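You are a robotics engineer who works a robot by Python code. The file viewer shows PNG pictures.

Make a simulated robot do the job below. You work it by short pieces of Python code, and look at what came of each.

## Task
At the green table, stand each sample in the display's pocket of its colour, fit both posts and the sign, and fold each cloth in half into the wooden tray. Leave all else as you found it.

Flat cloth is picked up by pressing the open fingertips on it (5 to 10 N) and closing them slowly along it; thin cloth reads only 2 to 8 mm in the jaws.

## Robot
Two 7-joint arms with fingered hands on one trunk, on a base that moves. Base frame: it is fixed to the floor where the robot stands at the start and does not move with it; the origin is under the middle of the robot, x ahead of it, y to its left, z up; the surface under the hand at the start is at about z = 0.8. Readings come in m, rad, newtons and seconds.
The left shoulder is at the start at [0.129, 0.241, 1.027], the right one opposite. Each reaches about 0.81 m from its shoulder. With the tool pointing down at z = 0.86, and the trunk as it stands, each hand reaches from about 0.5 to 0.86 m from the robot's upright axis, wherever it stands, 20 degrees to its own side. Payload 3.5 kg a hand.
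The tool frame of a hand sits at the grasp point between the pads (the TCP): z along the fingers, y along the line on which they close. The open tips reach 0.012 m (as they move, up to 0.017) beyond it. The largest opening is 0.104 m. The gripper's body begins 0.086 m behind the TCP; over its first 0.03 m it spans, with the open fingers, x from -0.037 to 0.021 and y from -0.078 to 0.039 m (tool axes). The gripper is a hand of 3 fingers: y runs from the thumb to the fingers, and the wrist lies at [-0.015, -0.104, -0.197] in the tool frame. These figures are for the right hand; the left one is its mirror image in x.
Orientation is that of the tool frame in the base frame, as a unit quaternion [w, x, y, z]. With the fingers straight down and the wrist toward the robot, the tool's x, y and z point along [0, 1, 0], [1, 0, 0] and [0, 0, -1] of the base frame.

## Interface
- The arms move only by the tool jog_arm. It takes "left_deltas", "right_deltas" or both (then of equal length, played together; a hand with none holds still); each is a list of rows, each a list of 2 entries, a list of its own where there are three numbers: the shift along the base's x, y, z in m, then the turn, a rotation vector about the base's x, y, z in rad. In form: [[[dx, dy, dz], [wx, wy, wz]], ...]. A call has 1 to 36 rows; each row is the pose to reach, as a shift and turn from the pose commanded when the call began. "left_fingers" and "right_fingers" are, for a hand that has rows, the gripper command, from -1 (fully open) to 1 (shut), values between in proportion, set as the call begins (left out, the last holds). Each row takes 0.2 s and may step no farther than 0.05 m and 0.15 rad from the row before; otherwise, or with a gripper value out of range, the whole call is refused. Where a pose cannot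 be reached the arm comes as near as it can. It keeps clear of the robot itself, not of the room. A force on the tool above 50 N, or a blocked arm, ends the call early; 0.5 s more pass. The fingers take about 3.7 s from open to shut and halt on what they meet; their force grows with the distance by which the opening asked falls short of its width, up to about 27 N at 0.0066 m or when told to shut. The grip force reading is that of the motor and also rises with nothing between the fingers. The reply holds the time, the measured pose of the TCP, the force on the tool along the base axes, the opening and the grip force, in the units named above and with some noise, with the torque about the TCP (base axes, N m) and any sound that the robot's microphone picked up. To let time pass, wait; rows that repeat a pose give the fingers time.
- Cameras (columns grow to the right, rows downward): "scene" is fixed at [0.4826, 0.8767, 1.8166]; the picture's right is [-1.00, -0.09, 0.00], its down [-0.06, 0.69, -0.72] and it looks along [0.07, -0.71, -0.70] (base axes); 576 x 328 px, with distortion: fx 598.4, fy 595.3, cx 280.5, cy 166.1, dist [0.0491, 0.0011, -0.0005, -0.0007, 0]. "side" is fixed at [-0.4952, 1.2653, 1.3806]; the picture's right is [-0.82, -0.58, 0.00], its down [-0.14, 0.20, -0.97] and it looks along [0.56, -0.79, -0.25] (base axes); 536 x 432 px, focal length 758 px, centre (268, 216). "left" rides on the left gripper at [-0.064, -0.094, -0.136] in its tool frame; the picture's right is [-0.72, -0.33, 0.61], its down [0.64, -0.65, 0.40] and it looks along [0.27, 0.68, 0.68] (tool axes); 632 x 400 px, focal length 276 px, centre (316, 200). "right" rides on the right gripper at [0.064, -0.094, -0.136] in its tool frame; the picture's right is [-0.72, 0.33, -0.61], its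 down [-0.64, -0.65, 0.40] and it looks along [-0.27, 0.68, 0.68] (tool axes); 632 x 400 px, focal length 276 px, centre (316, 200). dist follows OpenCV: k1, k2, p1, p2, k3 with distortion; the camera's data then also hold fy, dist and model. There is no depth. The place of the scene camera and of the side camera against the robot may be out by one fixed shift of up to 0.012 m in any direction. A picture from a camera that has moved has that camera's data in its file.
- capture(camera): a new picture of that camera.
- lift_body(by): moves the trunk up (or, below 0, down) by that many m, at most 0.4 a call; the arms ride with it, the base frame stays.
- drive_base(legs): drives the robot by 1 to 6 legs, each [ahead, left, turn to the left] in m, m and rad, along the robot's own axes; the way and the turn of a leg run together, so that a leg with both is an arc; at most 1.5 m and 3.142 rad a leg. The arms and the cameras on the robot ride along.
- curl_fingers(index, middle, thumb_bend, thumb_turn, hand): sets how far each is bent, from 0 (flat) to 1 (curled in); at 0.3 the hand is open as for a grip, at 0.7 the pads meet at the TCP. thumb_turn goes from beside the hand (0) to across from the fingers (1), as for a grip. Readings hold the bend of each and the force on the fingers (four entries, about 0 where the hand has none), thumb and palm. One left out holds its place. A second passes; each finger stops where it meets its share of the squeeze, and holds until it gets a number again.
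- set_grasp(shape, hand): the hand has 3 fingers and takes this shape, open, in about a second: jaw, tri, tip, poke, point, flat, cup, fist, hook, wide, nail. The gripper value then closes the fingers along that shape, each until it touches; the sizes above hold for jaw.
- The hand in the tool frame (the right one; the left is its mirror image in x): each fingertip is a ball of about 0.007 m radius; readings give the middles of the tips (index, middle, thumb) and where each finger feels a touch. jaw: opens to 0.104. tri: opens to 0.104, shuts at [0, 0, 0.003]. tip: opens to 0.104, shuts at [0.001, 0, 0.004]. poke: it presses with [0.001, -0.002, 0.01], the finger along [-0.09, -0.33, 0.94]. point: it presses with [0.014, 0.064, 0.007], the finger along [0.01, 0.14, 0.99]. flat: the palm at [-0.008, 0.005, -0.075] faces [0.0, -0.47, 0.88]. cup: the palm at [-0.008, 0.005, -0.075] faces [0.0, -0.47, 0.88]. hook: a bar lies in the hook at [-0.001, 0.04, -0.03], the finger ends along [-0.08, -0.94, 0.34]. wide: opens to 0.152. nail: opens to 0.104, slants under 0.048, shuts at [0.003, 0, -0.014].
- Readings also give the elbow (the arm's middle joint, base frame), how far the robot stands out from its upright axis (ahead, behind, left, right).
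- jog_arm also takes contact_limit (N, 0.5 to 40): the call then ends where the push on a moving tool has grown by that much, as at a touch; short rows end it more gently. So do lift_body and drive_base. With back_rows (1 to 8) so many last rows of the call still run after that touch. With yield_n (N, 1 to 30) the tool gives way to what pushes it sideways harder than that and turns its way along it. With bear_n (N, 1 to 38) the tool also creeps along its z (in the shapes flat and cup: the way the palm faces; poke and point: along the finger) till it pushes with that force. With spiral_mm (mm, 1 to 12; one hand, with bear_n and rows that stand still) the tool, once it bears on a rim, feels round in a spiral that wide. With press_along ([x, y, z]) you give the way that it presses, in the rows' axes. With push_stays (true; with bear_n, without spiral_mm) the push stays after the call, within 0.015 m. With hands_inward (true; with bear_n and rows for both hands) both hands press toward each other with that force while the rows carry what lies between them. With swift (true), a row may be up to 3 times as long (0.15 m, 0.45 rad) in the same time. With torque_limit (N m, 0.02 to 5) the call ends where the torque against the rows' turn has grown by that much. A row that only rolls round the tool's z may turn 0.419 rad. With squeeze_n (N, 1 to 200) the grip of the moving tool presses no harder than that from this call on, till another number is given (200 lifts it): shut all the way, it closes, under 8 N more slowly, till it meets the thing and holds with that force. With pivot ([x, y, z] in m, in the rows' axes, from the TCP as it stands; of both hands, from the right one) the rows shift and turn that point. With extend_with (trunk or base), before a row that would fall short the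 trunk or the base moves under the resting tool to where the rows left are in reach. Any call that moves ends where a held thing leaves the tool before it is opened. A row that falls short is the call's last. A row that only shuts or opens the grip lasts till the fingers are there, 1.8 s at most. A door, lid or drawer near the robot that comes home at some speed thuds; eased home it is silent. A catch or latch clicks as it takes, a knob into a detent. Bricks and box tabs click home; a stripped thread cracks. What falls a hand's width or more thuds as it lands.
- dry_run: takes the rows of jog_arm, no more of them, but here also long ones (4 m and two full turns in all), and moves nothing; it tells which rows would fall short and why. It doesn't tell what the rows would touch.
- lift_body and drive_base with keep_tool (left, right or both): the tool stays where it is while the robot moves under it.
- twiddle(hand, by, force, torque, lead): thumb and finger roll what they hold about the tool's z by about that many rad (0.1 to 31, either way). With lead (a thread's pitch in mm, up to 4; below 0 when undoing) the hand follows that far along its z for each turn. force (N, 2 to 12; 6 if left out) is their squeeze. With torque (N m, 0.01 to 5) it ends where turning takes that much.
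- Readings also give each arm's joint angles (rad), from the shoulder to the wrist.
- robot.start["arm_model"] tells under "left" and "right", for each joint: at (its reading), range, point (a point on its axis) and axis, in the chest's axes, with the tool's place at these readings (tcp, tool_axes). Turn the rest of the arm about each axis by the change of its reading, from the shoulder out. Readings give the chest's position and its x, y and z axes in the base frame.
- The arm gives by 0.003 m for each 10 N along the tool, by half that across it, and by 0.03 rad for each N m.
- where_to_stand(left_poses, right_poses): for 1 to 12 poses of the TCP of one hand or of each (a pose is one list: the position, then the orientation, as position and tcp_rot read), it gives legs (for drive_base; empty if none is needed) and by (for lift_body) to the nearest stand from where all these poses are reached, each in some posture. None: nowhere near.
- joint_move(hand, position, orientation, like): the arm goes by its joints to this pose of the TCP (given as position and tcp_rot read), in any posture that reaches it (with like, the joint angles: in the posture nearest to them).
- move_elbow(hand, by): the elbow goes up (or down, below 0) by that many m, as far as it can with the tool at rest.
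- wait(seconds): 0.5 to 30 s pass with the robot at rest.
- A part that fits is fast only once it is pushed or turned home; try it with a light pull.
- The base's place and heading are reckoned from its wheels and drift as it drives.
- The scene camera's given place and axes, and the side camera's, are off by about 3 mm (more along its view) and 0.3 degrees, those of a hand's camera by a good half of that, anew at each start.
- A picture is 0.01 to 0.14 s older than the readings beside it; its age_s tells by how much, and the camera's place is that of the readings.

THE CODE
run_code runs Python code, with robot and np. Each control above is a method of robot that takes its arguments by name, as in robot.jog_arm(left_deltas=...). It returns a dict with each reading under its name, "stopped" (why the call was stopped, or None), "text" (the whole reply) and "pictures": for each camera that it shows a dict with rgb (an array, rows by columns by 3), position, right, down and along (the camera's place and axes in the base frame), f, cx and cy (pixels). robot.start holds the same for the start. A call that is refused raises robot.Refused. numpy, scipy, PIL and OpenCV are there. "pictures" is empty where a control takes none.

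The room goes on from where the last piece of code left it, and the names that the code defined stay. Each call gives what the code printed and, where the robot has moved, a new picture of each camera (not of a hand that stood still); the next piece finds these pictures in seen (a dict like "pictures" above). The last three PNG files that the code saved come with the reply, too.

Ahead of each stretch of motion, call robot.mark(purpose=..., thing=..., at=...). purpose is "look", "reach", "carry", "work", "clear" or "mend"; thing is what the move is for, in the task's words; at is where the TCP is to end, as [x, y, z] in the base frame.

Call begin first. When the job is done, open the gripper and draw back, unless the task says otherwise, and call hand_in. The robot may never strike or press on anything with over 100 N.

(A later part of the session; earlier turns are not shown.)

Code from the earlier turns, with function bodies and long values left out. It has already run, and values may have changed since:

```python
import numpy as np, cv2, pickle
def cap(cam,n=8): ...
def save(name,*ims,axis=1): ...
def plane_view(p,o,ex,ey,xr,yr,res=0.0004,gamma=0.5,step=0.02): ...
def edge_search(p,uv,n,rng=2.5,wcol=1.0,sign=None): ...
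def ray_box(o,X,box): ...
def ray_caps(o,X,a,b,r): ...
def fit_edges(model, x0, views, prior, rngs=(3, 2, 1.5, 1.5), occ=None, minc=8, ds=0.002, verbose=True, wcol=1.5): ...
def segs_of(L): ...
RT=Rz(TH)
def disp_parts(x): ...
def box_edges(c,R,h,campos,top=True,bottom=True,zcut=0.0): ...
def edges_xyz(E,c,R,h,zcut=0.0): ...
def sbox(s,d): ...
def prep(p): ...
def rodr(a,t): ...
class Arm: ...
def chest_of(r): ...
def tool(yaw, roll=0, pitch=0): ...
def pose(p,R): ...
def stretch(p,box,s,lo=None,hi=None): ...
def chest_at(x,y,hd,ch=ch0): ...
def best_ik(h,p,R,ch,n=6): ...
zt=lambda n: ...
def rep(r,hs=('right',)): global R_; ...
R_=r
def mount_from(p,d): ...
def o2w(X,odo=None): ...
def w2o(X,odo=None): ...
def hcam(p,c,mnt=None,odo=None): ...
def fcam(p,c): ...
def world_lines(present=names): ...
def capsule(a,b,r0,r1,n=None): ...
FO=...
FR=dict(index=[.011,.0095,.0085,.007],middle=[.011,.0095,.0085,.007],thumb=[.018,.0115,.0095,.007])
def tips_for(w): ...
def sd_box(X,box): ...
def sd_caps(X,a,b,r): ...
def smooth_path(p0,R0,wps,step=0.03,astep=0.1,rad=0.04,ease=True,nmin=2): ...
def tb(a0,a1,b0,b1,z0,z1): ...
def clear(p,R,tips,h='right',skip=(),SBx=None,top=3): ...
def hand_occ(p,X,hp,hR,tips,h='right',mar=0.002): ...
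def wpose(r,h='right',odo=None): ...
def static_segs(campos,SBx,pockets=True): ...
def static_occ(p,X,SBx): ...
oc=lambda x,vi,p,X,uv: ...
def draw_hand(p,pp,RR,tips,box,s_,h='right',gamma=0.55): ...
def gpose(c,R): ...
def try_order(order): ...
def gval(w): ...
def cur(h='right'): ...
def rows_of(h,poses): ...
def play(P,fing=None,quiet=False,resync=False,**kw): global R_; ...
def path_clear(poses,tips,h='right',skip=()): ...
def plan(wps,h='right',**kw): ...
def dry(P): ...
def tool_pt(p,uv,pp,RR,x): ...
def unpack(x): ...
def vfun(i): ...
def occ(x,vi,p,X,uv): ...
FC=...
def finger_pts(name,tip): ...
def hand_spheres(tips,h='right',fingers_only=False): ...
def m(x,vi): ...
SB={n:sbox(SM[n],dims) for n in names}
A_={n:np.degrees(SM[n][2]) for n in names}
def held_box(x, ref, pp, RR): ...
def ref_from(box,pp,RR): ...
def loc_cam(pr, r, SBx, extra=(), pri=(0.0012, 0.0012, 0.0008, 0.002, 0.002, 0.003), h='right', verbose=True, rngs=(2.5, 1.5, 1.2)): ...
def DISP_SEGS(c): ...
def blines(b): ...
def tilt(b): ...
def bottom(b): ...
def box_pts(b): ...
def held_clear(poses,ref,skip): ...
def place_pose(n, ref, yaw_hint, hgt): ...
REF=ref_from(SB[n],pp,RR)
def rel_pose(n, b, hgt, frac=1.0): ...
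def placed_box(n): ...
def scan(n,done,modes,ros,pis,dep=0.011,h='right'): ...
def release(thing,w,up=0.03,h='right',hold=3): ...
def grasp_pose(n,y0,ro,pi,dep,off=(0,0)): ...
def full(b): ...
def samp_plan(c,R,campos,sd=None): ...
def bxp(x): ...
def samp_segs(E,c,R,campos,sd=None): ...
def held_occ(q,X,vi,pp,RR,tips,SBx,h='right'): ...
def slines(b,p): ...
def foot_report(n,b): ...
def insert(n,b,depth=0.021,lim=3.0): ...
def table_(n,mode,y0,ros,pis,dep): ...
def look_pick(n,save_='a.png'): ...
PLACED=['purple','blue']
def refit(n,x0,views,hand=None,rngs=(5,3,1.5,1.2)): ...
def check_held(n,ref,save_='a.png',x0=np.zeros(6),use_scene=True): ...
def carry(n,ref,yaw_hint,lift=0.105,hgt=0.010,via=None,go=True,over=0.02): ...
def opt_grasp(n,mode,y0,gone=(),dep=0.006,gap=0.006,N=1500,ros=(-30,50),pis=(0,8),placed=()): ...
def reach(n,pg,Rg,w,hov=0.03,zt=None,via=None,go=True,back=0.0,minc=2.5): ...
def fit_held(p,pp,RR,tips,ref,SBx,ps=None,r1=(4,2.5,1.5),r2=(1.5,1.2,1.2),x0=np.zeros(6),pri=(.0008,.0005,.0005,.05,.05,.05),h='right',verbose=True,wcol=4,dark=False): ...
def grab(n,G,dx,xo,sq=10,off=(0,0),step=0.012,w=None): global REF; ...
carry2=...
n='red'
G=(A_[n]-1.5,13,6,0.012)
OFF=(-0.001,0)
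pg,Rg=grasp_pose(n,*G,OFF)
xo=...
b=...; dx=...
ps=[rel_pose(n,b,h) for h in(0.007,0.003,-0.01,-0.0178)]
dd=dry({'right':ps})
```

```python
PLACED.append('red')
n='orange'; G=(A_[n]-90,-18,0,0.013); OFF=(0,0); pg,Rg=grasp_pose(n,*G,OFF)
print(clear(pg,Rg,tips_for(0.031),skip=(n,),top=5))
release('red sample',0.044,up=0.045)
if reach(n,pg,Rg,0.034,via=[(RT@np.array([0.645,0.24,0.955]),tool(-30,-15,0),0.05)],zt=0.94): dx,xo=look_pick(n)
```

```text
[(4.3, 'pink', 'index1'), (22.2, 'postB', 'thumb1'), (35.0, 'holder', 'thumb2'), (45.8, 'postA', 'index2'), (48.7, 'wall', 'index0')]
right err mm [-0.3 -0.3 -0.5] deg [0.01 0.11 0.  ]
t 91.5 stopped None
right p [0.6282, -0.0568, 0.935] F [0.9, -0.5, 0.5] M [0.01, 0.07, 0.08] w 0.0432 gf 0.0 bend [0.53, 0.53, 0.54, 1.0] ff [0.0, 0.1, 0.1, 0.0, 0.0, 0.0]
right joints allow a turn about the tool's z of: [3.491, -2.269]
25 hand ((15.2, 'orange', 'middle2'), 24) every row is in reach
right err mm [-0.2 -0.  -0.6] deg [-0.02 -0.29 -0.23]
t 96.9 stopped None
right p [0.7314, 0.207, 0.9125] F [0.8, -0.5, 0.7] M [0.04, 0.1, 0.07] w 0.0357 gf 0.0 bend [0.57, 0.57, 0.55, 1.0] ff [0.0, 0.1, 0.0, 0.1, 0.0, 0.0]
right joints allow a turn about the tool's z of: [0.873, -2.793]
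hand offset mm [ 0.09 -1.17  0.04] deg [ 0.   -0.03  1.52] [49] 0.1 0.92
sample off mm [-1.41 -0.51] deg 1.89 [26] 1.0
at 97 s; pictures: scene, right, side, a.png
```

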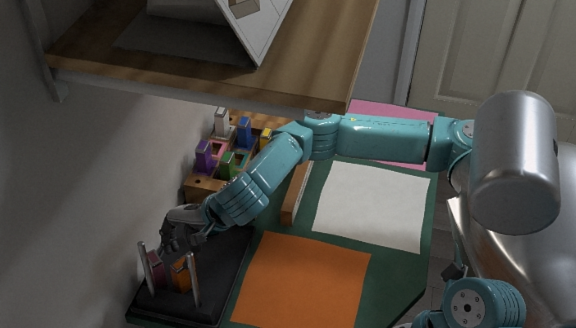

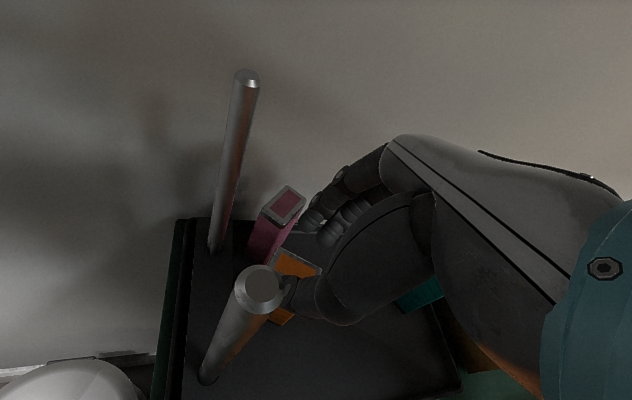

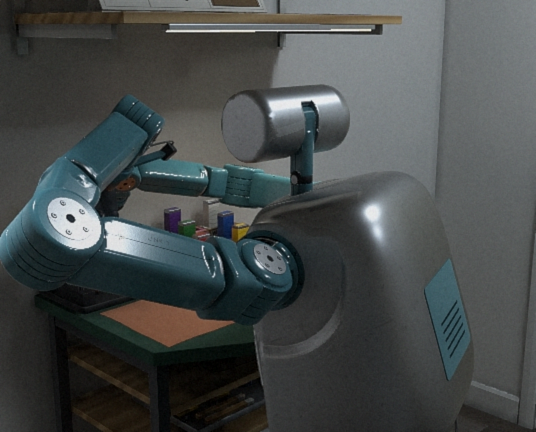

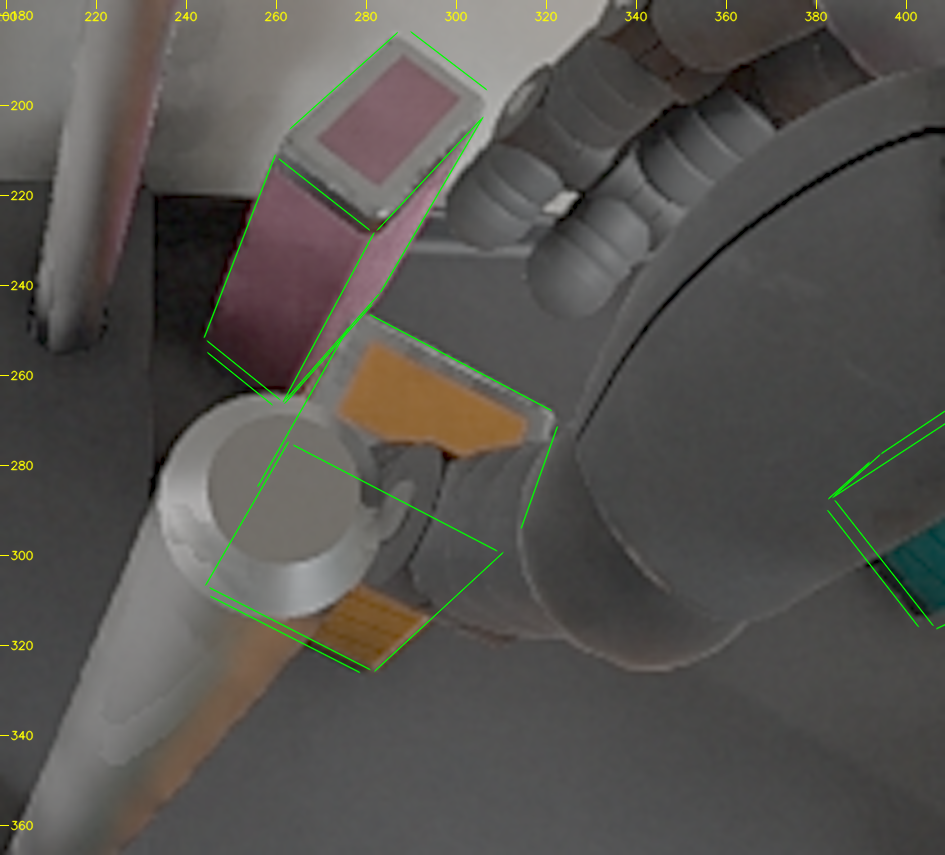

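```python
PB=hcam(cap('right',8),'right'); RB_=R_
dx=np.array([0.0005,-0.0005,0,0,0,0]); xo=np.zeros(3)
ok=grab(n,G,dx,xo,off=(0,-0.002),w=0.032,step=0.01)
print(ok)
```

```text
clear ((6.2, 'pink', 'index1'), 5)
down: w 0.0333 [0.0, 0.0, 0.1, 0.0, 0.0, 0.0] [0.6, -0.3, 1.7]
right err mm [ 0.2 -0.1 -0.2] deg [ 0.03 -0.39 -0.23]
t 99.8 stopped None
right p [0.7301, 0.2059, 0.8829] F [0.3, 0.3, 1.4] M [-0.02, 0.1, -0.03] w 0.0195 gf 10.1 bend [0.63, 0.64, 0.62, 1.0] ff [5.8, 3.3, 0.0, 0.0, 8.9, 0.0]
right joints allow a turn about the tool's z of: [1.047, -2.793]
[[0.0059, 0.0151, 0.005], [-0.0111, 0.0159, 0.004], [0.0, -0.0178, 0.0025]]
held shift mm [-0.03 -0.   -0.01] deg [ 1.82 -0.42  2.4 ] [7] 0.02 1.0 sd [0.78 0.49 0.5  1.12 0.8  2.  ]
tilt [ 2.33 -0.95]
True
at 100 s; pictures: scene, right, side, g.png
```

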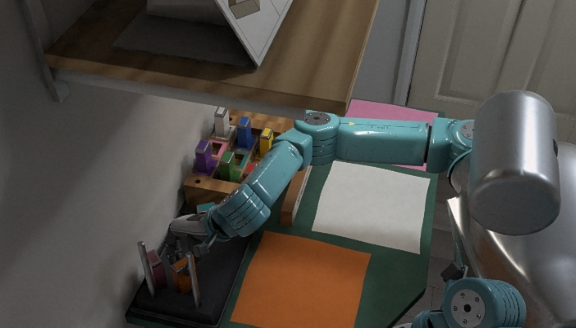

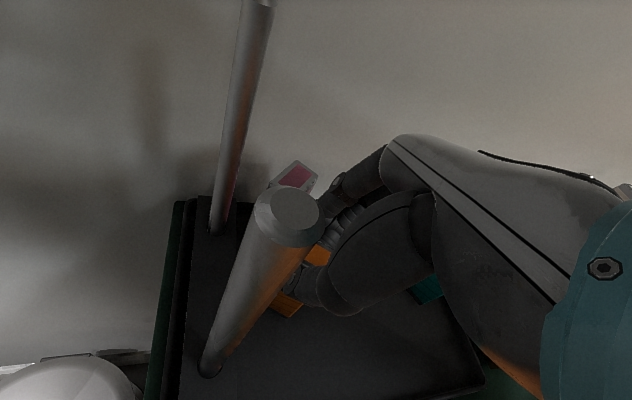

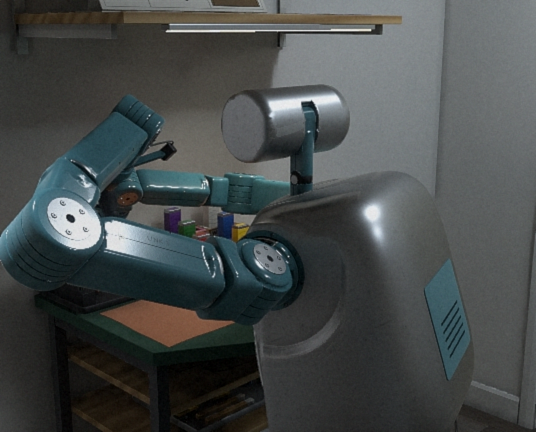

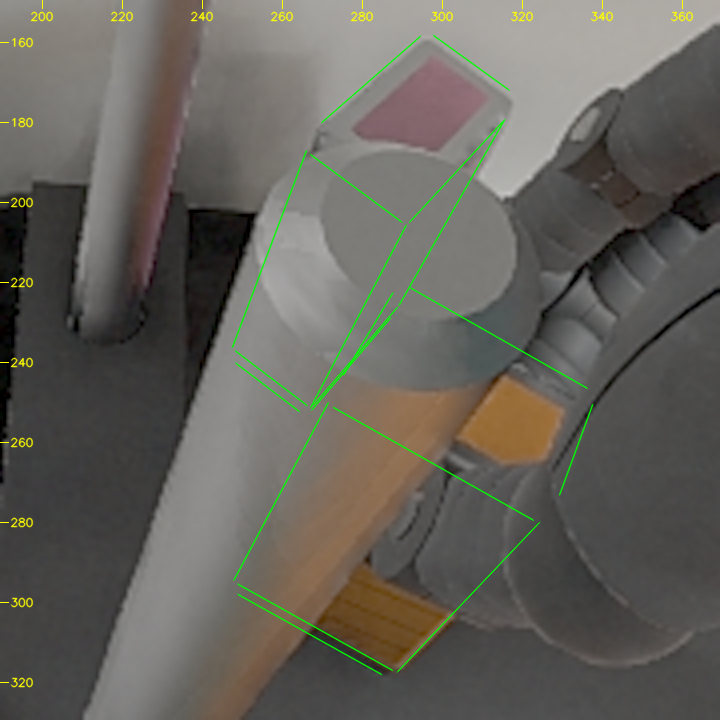

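```python
PB2=hcam(cap('right',8),'right'); RB2_=R_
pp,RR=wpose(R_); REF=ref_from(SB[n],pp+dx[:3],RR)
p1,R1=place_pose(n,REF,-10,0.010); p0,R0=cur()
via=[(RT@np.array([0.64,0.15,0.995]),R1,0.06),(np.r_[p1[:2],0.992],R1,0.018),(p1,R1)]
if carry2(n,REF,[(p0+[0,0,0.03],R0,0.01),(p0+RT@[-0.004,-0.008,0.108],R0,0.02)]+via): b,pp,RR,dx=check_held(n,REF)
```

```text
19 hand ((19.6, 'blue', 'middle1'), 15) held [(9.9, 'tier0', 15), (15.9, 'tier1', 14)] every row is in reach
right err mm [-0.1  0.2 -0.4] deg [-0.07 -0.22 -0.07]
t 104.0 stopped None
right p [0.6217, -0.1207, 0.9168] F [0.3, -0.1, -0.4] M [-0.02, 0.03, 0.04] w 0.0177 gf 9.5 bend [0.64, 0.64, 0.62, 1.0] ff [5.2, 4.1, 0.0, 0.0, 9.4, 0.0]
right joints allow a turn about the tool's z of: [2.793, -2.269]
hand offset mm [-0.11 -0.08  0.2 ] deg [0.17 0.   0.13] [374] 0.12 0.88
held shift mm [ 2.12 -0.55 -2.78] deg [ 2.91 -0.62  1.26] [118] 0.18 0.97 sd [0.26 0.52 0.82 0.28 0.15 0.43]
foot vs pocket (a,b,z) mm [-4.43  0.66 13.21] tilt [2.95 0.48] yaw -0.21
held shift mm [ 0.79 -1.3   0.4 ] deg [ 0.94 -0.44  1.47] [95, 187] 0.19 0.74 sd [0.11 0.16 0.21 0.19 0.13 0.33]
foot vs pocket (a,b,z) mm [-2.89  0.64  9.67] tilt [1.16 0.29] yaw -1.04
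at 104 s; pictures: scene, right, side, a.png
```

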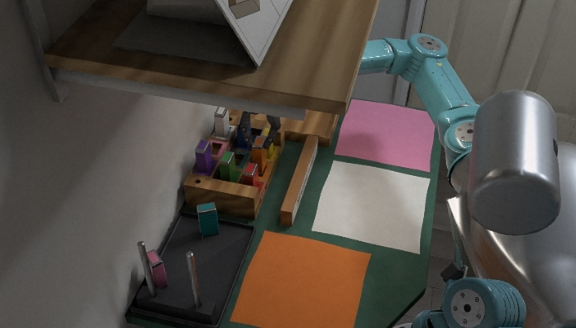

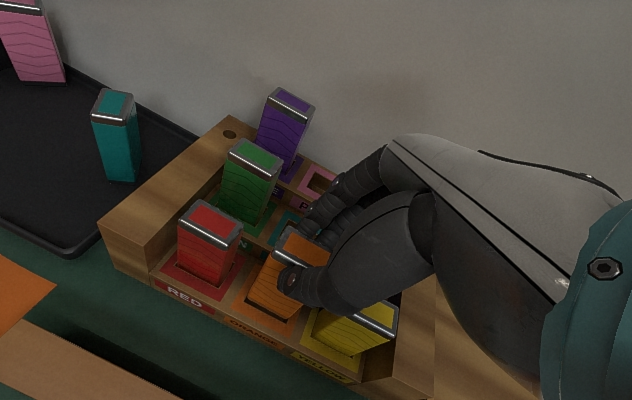

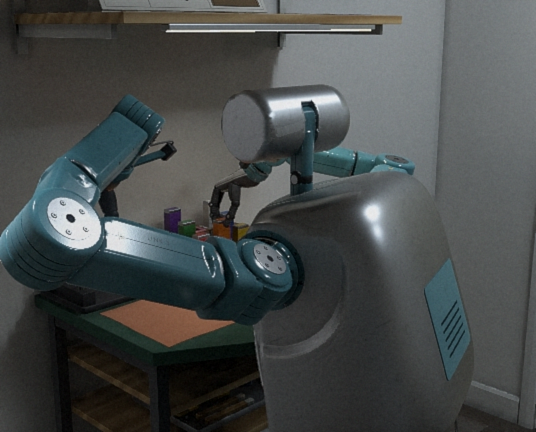

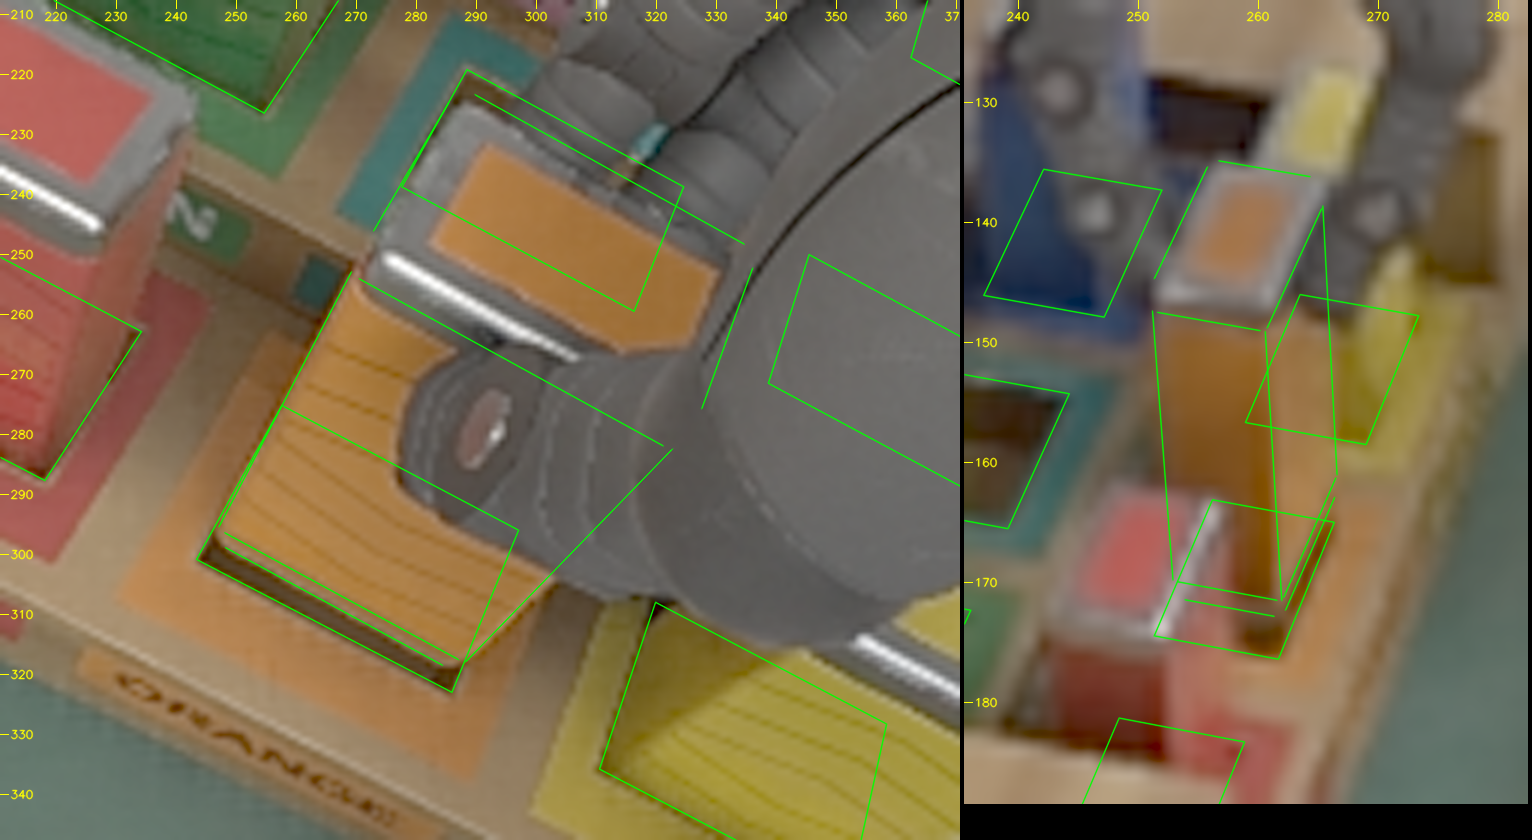

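```python
b=(b[0]+RT@[-0.0003,0,0.0003],b[1],b[2])
ps=[rel_pose(n,b,h) for h in(0.007,0.003,-0.01,-0.0178)]; dd=dry({'right':ps}); print(dd,path_clear(ps,R_['right_fingertips']))
if 'every row' in dd: d=insert(n,b,0.022); print(R_['right_fingertips'])
SB['orange']=placed_box('orange')
table_('teal','W',A_['teal']+90,(10,15,20,25),(0,),0.013)
```

```text
every row is in reach ((8.5, 'blue', 'middle0'), 3)
right err mm [0.  0.6 5.9] deg [-0.09 -0.03 -0.12]
t 106.1 stopped stopped in row 7 (right hand): the force on the tool changed by as much as was asked; the commanded pose now lies on the row's line, as far along as the tool got
right p [0.6233, -0.1216, 0.8912] F [-0.8, -0.5, 0.3] M [0.11, -0.18, 0.0] w 0.0177 gf 9.4 bend [0.64, 0.64, 0.62, 1.0] ff [5.6, 4.2, 0.0, 0.0, 9.6, 0.0]
right joints allow a turn about the tool's z of: [2.618, -2.443] | stopped in row 7 (right hand): the force on the tool changed by as much as was asked; the commanded pose now lies on the row's line, as far along as the tool got
foot depth mm 16.0
[[0.006, 0.0152, 0.0047], [-0.0109, 0.0155, 0.0045], [-0.0001, -0.0187, 0.0028]]
10 0 [(10.1, 'wall', 'flange'), (25.8, 'blockL', 'thumb1')] [(14.7, 'orange', 'thumb2')] 0.45 0.45
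15 0 [(24.9, 'blockL', 'thumb1'), (25.1, 'wall', 'flange')] [(12.0, 'purple', 'index0')] 0.45 0.45
20 0 [(23.8, 'blockL', 'thumb1'), (39.8, 'wall', 'flange')] [(8.2, 'purple', 'index0')] 0.45 0.45
25 0 [(22.8, 'blockL', 'thumb1'), (47.3, 'green', 'thumb0')] [(4.4, 'purple', 'index0')] 0.45 0.45
at 106 s; pictures: scene, right, side
```

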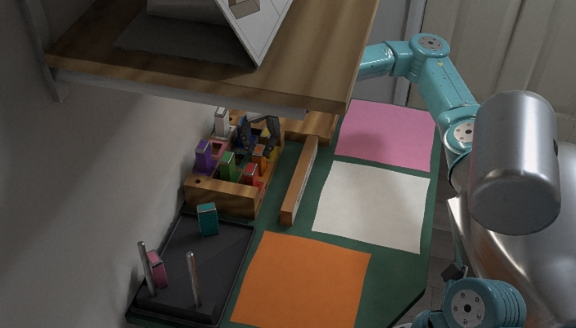

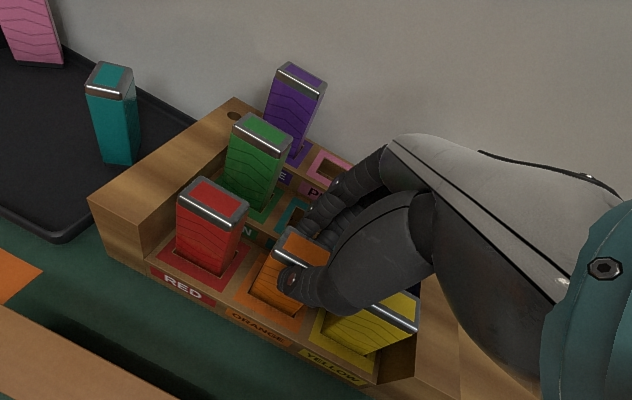

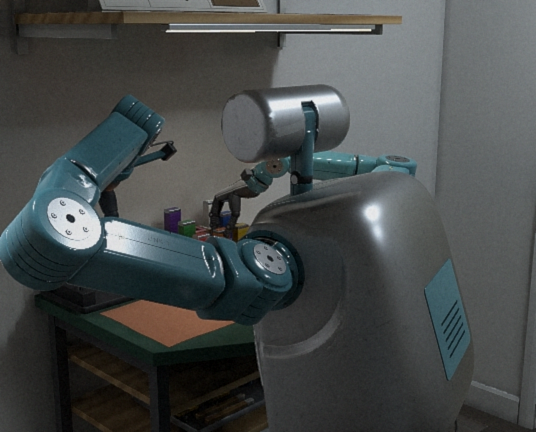

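```python
Ps=fcam(cap('scene',8),'scene'); Pd=fcam(cap('side',8),'side'); pp,RR=wpose(R_)
save('b.png',draw_hand(Ps,pp,RR,R_['right_fingertips'],(225,100,295,170),11,gamma=0.5),draw_hand(Pd,pp,RR,R_['right_fingertips'],(195,160,265,240),10,gamma=0.45))
PLACED.append('orange')
release('orange sample',0.033,up=0.06)
n='teal'; G=(A_[n]+90,14,0,0.014); OFF=(0,0); pg,Rg=grasp_pose(n,*G,OFF)
if reach(n,pg,Rg,0.036,via=[(RT@np.array([0.65,0.10,0.965]),tool(75,8,0),0.05)],zt=0.95): dx,xo=look_pick(n)
```

```text
right err mm [-0.7 -1.  -0.1] deg [-0. -0. -0.]
t 108.5 stopped None
right p [0.6226, -0.1226, 0.9511] F [-0.3, 0.3, 0.0] M [-0.04, -0.05, -0.05] w 0.0321 gf 0.1 bend [0.57, 0.57, 0.57, 1.0] ff [0.1, 0.0, 0.0, 0.1, 0.1, 0.0]
right joints allow a turn about the tool's z of: [2.618, -2.269]
25 hand ((12.9, 'teal', 'index2'), 24) every row is in reach
right err mm [-0.4 -0.4 -0.6] deg [0.01 0.33 0.22]
t 113.9 stopped None
right p [0.7057, 0.0575, 0.9102] F [0.3, 0.3, 0.9] M [-0.11, 0.0, 0.04] w 0.0348 gf 0.0 bend [0.56, 0.56, 0.57, 1.0] ff [0.1, 0.1, 0.0, 0.0, 0.0, 0.0]
right joints allow a turn about the tool's z of: [4.363, -0.698]
hand offset mm [-0.01 -0.05  2.61] deg [-0.57 -0.01 -0.09] [94] 0.11 0.8
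sample off mm [0.27 0.17] deg 1.44 [158] 0.620253164556962
at 114 s; pictures: scene, right, side, b.png, a.png
```

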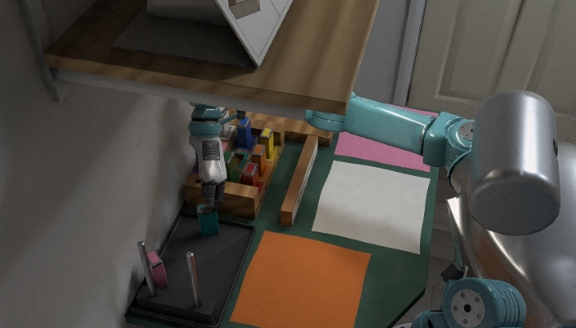

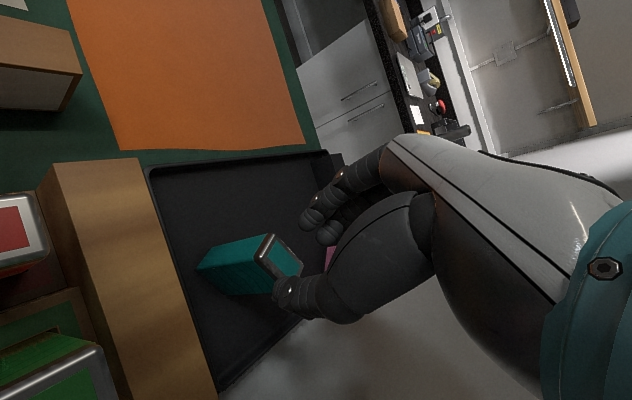

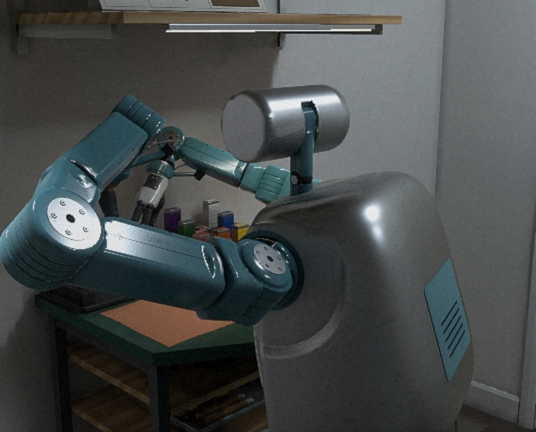

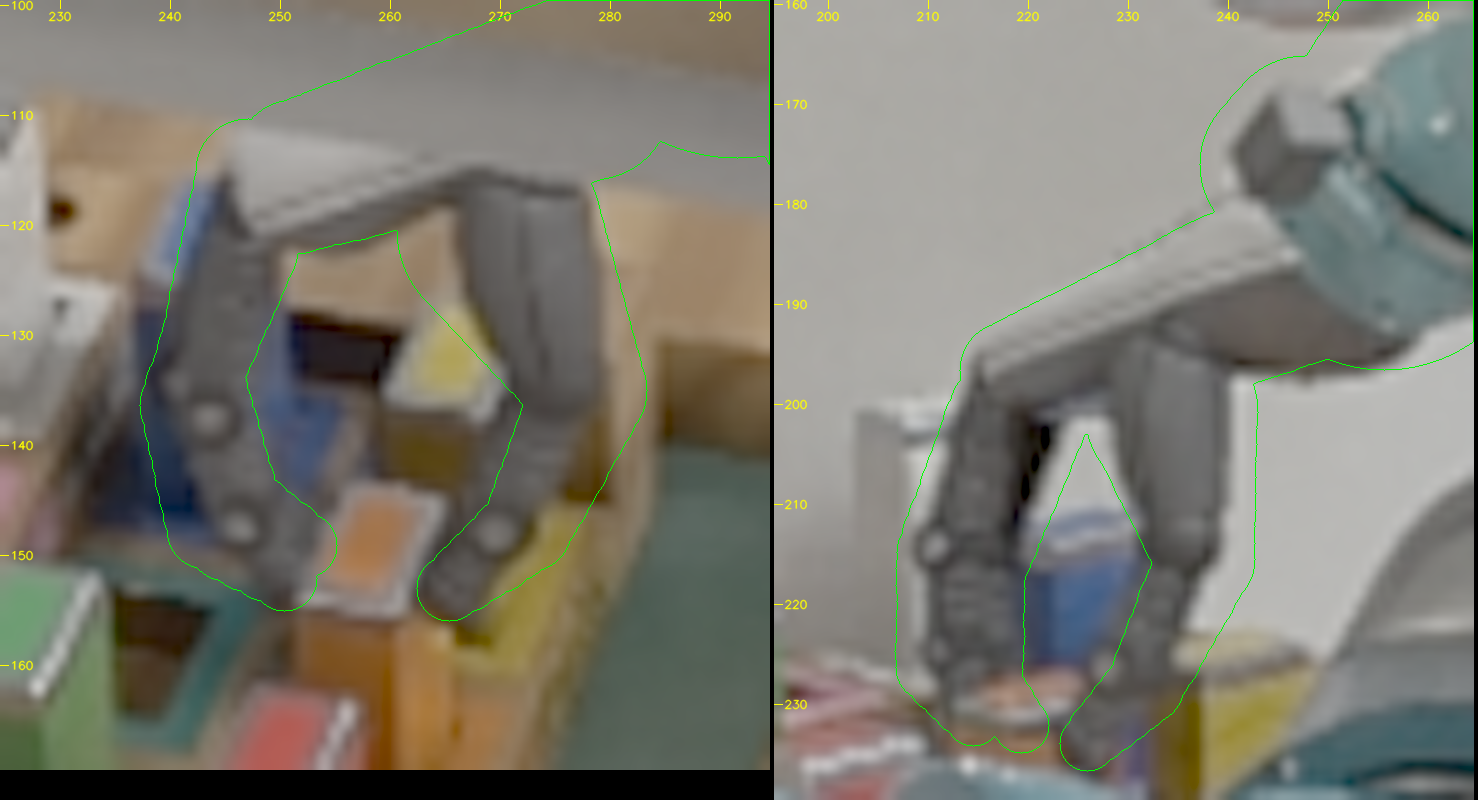

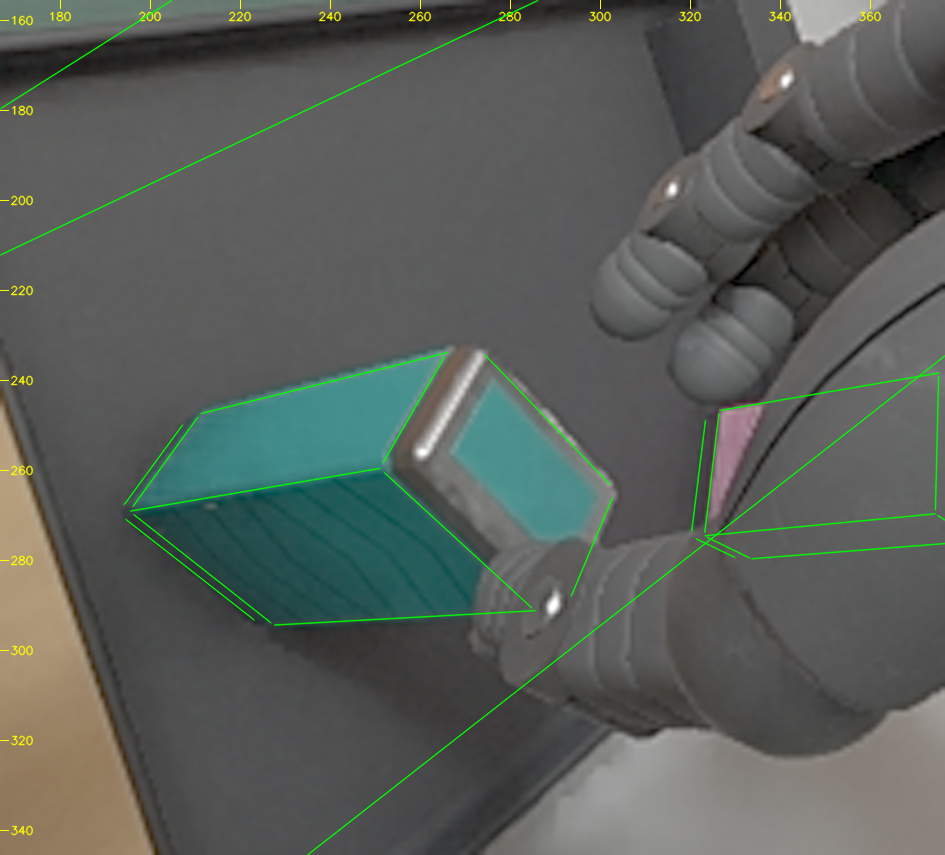

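```python
dx=np.array([0,0,0.0008,0,0,0.]); xo=np.array([0,0,0.01])
if grab(n,G,dx,xo):
    p1,R1=place_pose(n,REF,-10,0.010); p0,R0=cur()
    via=[(RT@np.array([0.675,0.11,1.015]),tool(60,12,0),0.04),(np.r_[p1[:2],1.015],R1,0.02),(p1,R1)]
    if carry2(n,REF,[(p0+[0,0,0.105],R0,0.03)]+via): b,pp,RR,dx=check_held(n,REF)
```

```text
clear ((21.5, 'wall', 'flange'), 1)
down: w 0.0348 [0.1, 0.0, 0.0, 0.1, 0.0, 0.1] [1.0, 0.1, 0.2]
right err mm [-0.3 -0.6 -0.8] deg [ 0.01  0.33 -0.13]
t 116.7 stopped None
right p [0.7058, 0.0573, 0.8796] F [0.9, 0.1, 0.5] M [-0.05, 0.07, 0.07] w 0.0195 gf 10.0 bend [0.64, 0.63, 0.62, 1.0] ff [6.2, 2.9, 0.0, 0.0, 9.1, 0.0]
right joints allow a turn about the tool's z of: [4.189, -0.873]
[[0.006, 0.0155, 0.0046], [-0.0104, 0.0165, 0.0037], [0.0002, -0.0182, 0.0031]]
held shift mm [ 1.54 -2.86 -2.61] deg [-2.06 -0.69 -0.89] [180] 0.14 0.92 sd [0.15 0.29 0.39 0.18 0.13 0.17]
tilt [ 0.33 -1.89]
29 hand ((22.5, 'purple', 'index1'), 25) held [(10.1, 'tier1', 25), (15.9, 'tier2', 24)] every row is in reach
right err mm [-0.2 -0.5 -0.5] deg [ 0.03 -0.21 -0.09]
t 122.9 stopped None
right p [0.6775, -0.1278, 0.9337] F [0.5, 0.2, -1.3] M [-0.05, 0.01, -0.01] w 0.0192 gf 9.7 bend [0.64, 0.63, 0.62, 1.0] ff [6.4, 3.4, 0.1, 0.0, 9.7, 0.0]
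right joints allow a turn about the tool's z of: [1.92, -1.92]
hand offset mm [-0.03 -0.31  0.86] deg [ 0.05 -0.07  0.01] [259] 0.12 0.9
held shift mm [ 0.67 -0.31  2.53] deg [1.81 0.81 1.6 ] [182] 0.15 0.91 sd [0.14 0.27 0.41 0.13 0.1  0.19]
foot vs pocket (a,b,z) mm [-1.74  0.5   7.82] tilt [ 1.11 -0.94] yaw -2.08
held shift mm [ 0.63 -0.24  2.69] deg [1.83 0.8  1.72] [183, 166] 0.15 0.87 sd [0.1  0.18 0.27 0.1  0.1  0.17]
foot vs pocket (a,b,z) mm [-1.66  0.41  7.67] tilt [ 1.1  -0.92] yaw -2.2
at 123 s; pictures: scene, right, side, g.png, a.png
```

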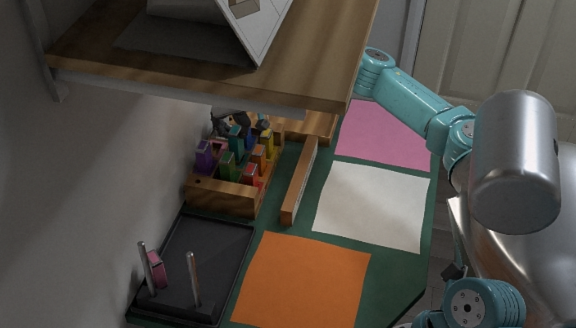

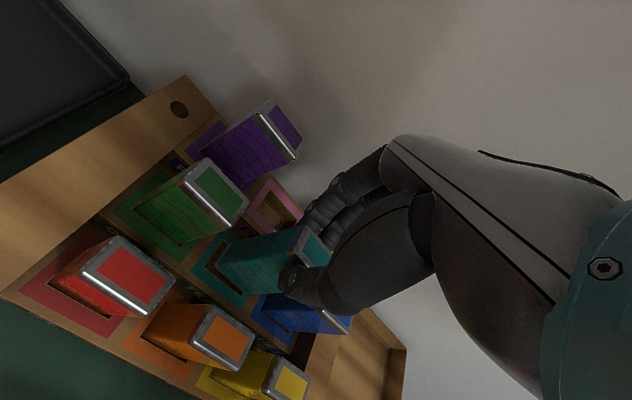

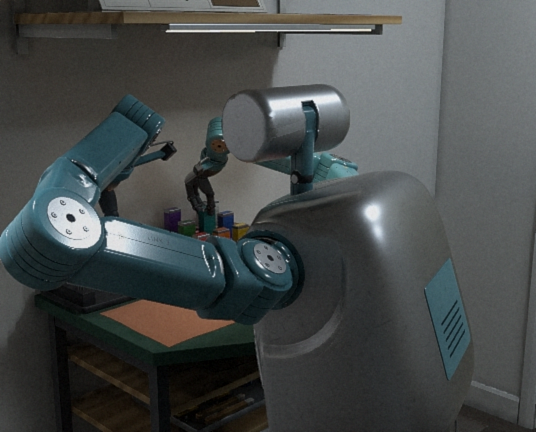

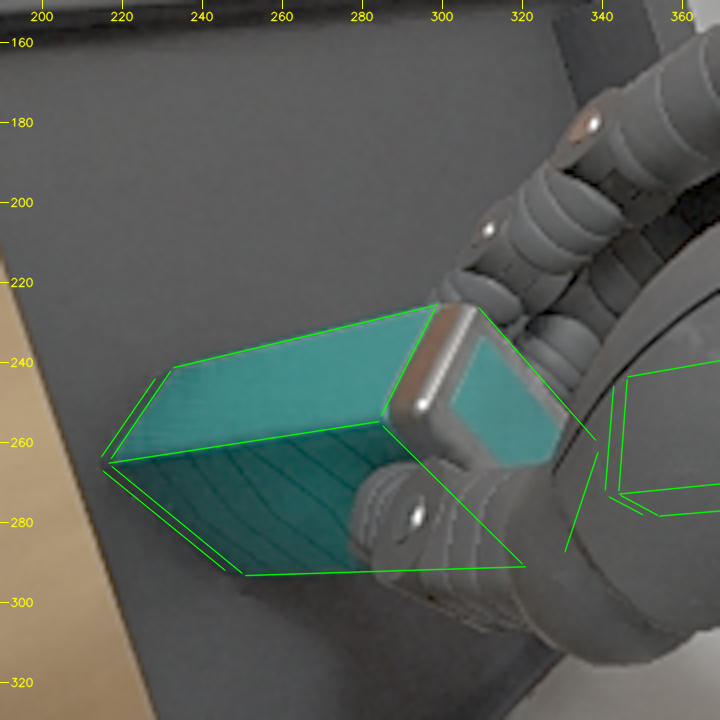

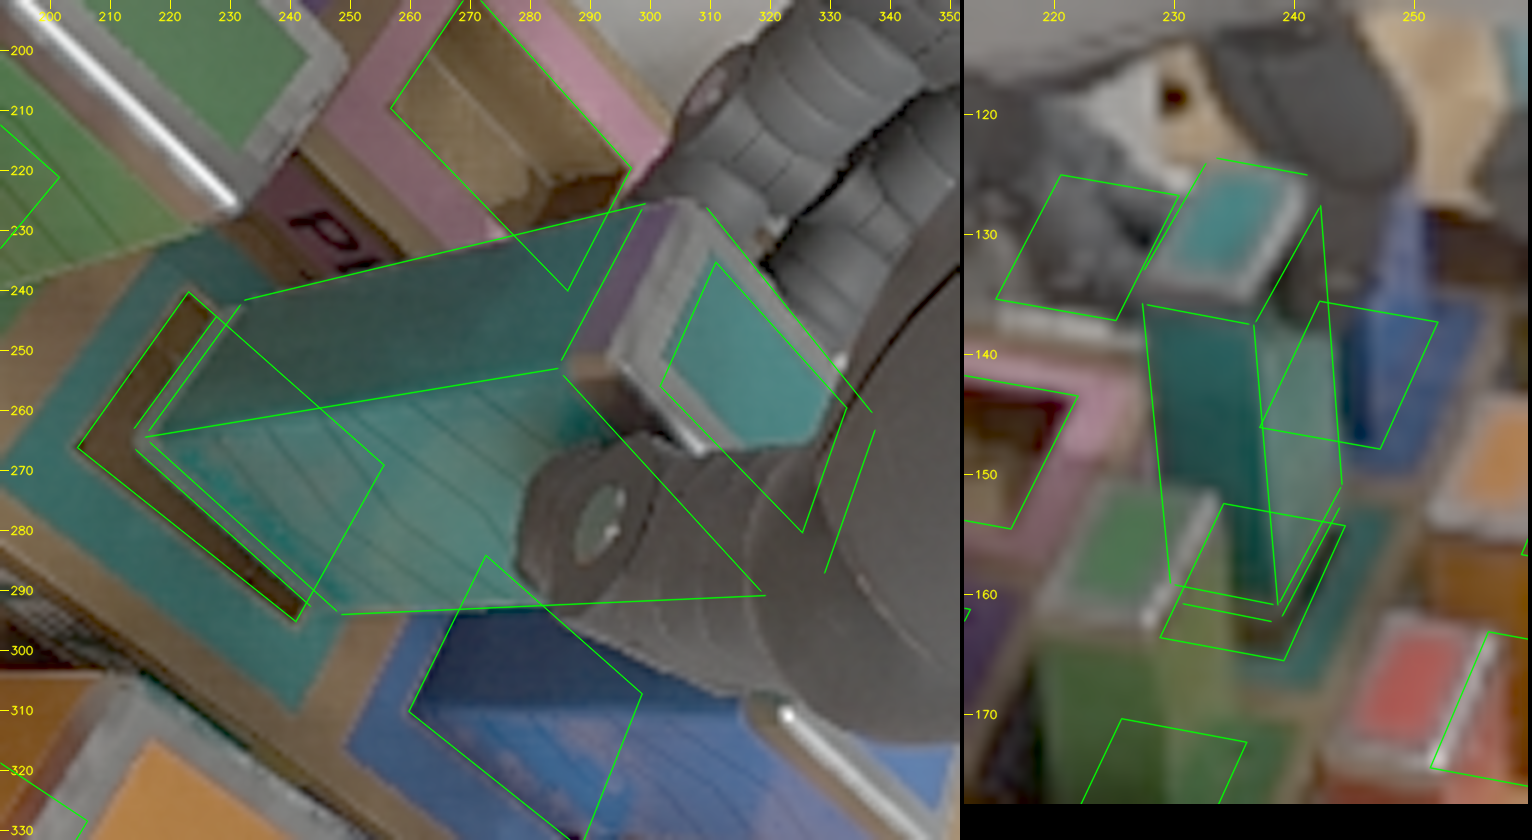

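```python
ps=[rel_pose(n,b,h) for h in(0.006,0.003,-0.01,-0.0178)]; dd=dry({'right':ps}); print(dd,path_clear(ps,R_['right_fingertips']))
if 'every row' in dd: d=insert(n,b,0.022); print(R_['right_fingertips'])
SB['teal']=placed_box('teal')
FS=dict(index=np.array([[0.012,0.027,-0.070],[0.010,0.0345,-0.031],[0.008,0.0275,-0.006],[0.006,0.0155,0.0046]]),
        middle=np.array([[-0.014,0.034,-0.076],[-0.013,0.041,-0.032],[-0.012,0.029,-0.006],[-0.011,0.016,0.004]]),
        thumb=np.array([[0.002,-0.024,-0.080],[0.001,-0.038,-0.046],[0.001,-0.028,-0.013],[0.0,-0.0185,0.003]]))
FC['index'][1:3]=[[0.010,0.040,-0.033],[0.008,0.038,-0.008]]; FC['middle'][1:3]=[[-0.013,0.049,-0.034],[-0.012,0.041,-0.007]]
FC['thumb'][1:3]=[[0.001,-0.040,-0.047],[0.001,-0.037,-0.014]]; FR['thumb']=[.016,.012,.009,.007]
def finger_pts(name,tip):
    tip=np.array(tip); a,b=(FO,FC) if abs(tip[1])>abs(FC[name][3,1]) else (FC,FS)
    f=(tip[1]-a[name][3,1])/(b[name][3,1]-a[name][3,1])
    K=a[name]+f*(b[name]-a[name]); K+=np.array([0,0,.7,1])[:,None]*(tip-K[3]); return K
Ps=fcam(cap('scene',8),'scene'); Pd=fcam(cap('side',8),'side'); pp,RR=wpose(R_)
save('b.png',draw_hand(Ps,pp,RR,R_['right_fingertips'],(200,100,270,170),10,gamma=0.5),draw_hand(Pd,pp,RR,R_['right_fingertips'],(170,140,240,230),10,gamma=0.45))
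PLACED.append('teal')
for pi in(10,15,20,25):
    table_('pink','W',A_['pink']-90,(0,8,15),(pi,),0.007+0.018*np.sin(np.radians(pi)))
```

```text
every row is in reach ((12.2, 'purple', 'index0'), 3)
right err mm [-0.4 -0.2  4.8] deg [ 0.18 -0.3  -0.  ]
t 124.8 stopped stopped in row 6 (right hand): the force on the tool changed by as much as was asked; the commanded pose now lies on the row's line, as far along as the tool got
right p [0.6776, -0.1267, 0.9094] F [0.1, 0.5, -0.9] M [-0.13, -0.01, -0.03] w 0.0192 gf 9.4 bend [0.64, 0.64, 0.62, 1.0] ff [6.4, 3.8, 0.0, 0.1, 10.4, 0.1]
right joints allow a turn about the tool's z of: [2.094, -2.094] | stopped in row 6 (right hand): the force on the tool changed by as much as was asked; the commanded pose now lies on the row's line, as far along as the tool got
foot depth mm 17.1
[[0.006, 0.0155, 0.0046], [-0.0104, 0.0165, 0.0037], [0.0002, -0.0182, 0.0031]]
0 10 [(-5.2, 'wall', 'middle0'), (15.1, 'postA', 'index0')] [(-6.9, 'wall', 'middle0')] 0.45 0.45
8 10 [(-0.4, 'wall', 'middle0'), (5.9, 'postA', 'palm')] [(-6.9, 'wall', 'middle0')] 0.45 0.45
15 10 [(-0.7, 'postA', 'index0'), (3.7, 'wall', 'middle1')] [(-6.9, 'wall', 'middle0')] 0.45 0.45
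0 15 [(-2.6, 'wall', 'middle0'), (16.2, 'postA', 'index0')] [(-2.9, 'wall', 'middle0')] 0.45 0.45
8 15 [(2.5, 'wall', 'middle0'), (8.7, 'postA', 'index0')] [(-2.9, 'wall', 'middle0')] 0.45 0.45
15 15 [(2.6, 'postA', 'index0'), (5.2, 'wall', 'middle1')] [(-2.9, 'wall', 'middle0')] 0.45 0.45
0 20 [(0.2, 'wall', 'middle0'), (17.0, 'postA', 'index0')] [(1.4, 'wall', 'middle0')] 0.45 0.45
8 20 [(4.7, 'wall', 'middle1'), (10.4, 'postA', 'index0')] [(1.4, 'wall', 'middle0')] 0.45 0.45
15 20 [(5.0, 'postA', 'index0'), (6.8, 'wall', 'middle1')] [(1.4, 'wall', 'middle0')] 0.45 0.45
0 25 [(3.1, 'wall', 'middle0'), (18.0, 'postA', 'index0')] [(4.2, 'teal', 'thumb1')] 0.45 0.45
8 25 [(6.2, 'wall', 'middle1'), (11.7, 'postA', 'index0')] [(3.8, 'teal', 'thumb1')] 0.45 0.45
15 25 [(6.7, 'postA', 'index0'), (8.5, 'wall', 'middle1')] [(3.5, 'teal', 'thumb1')] 0.45 0.45
at 125 s; pictures: scene, right, side, b.png
```

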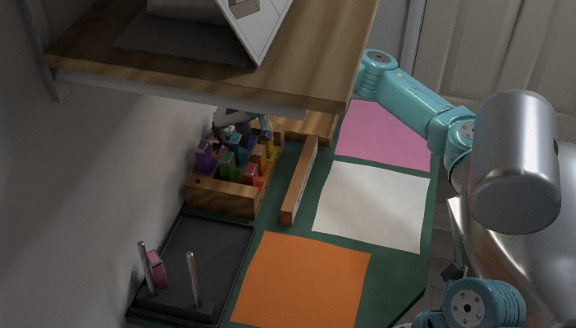

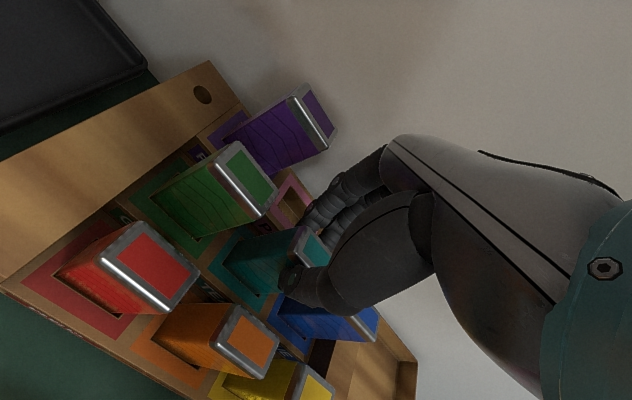

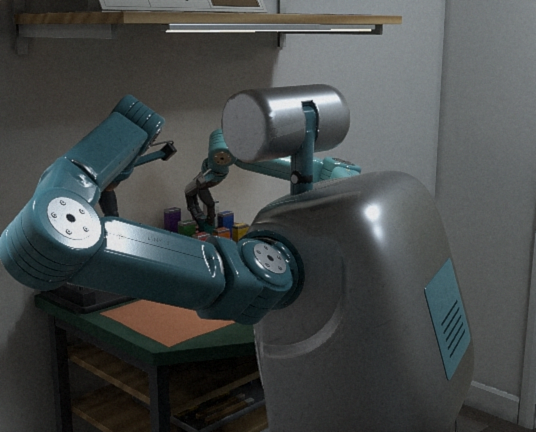

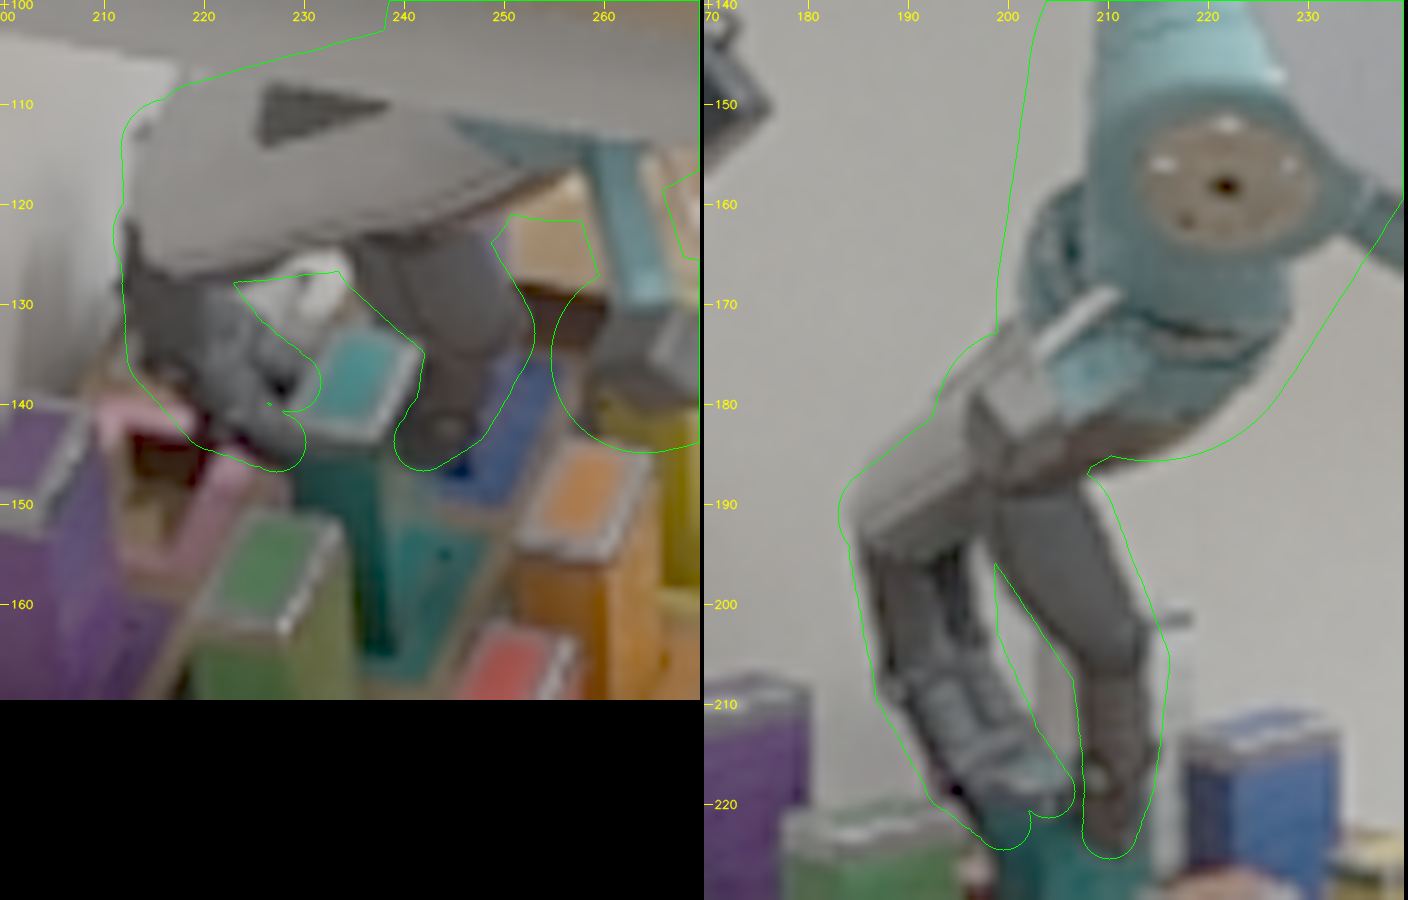

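```python
release('teal sample',0.031,up=0.06)
n='pink'; G=(A_[n]-90,11,16,0.0145); OFF=(-0.001,0); pg,Rg=grasp_pose(n,*G,OFF)
print(clear(pg,Rg,tips_for(0.032),skip=(n,),top=4))
if reach(n,pg,Rg,0.034,via=[(RT@np.array([0.67,0.10,0.975]),tool(25,12,12),0.06),(RT@np.array([0.70,0.27,0.945]),Rg,0.04)],zt=0.93,back=0.004): dx,xo=look_pick(n)
```

```text
right err mm [ 0.2 -0.6  0. ] deg [0.   0.17 0.05]
t 127.3 stopped None
right p [0.6778, -0.1273, 0.9694] F [1.3, -0.1, -0.9] M [-0.01, 0.12, -0.06] w 0.03 gf 0.0 bend [0.58, 0.58, 0.59, 1.0] ff [0.0, 0.0, 0.0, 0.1, 0.0, 0.0]
right joints allow a turn about the tool's z of: [1.92, -1.745]
[(4.3, 'wall', 'middle1'), (6.7, 'postA', 'index0'), (33.4, 'holder', 'index2'), (59.7, 'postB', 'palm')]
17 hand ((4.0, 'postA', 'index0'), 15) every row is in reach
right err mm [ 0.2 -0.2 -0.4] deg [-0.26  0.17  0.07]
t 131.1 stopped None
right p [0.7793, 0.1996, 0.9099] F [0.9, -0.3, 1.5] M [-0.09, 0.17, 0.12] w 0.0333 gf 0.1 bend [0.57, 0.57, 0.58, 1.0] ff [0.0, 0.0, 0.0, 0.1, 0.1, 0.1]
right joints allow a turn about the tool's z of: [1.92, -1.047]
hand offset mm [-0.11 -0.19  1.84] deg [0.01 0.01 1.91] [81] 0.1 0.9
sample off mm [-0.36 -0.11] deg -0.08 [154] 0.935064935064935
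at 131 s; pictures: scene, right, side, a.png
```

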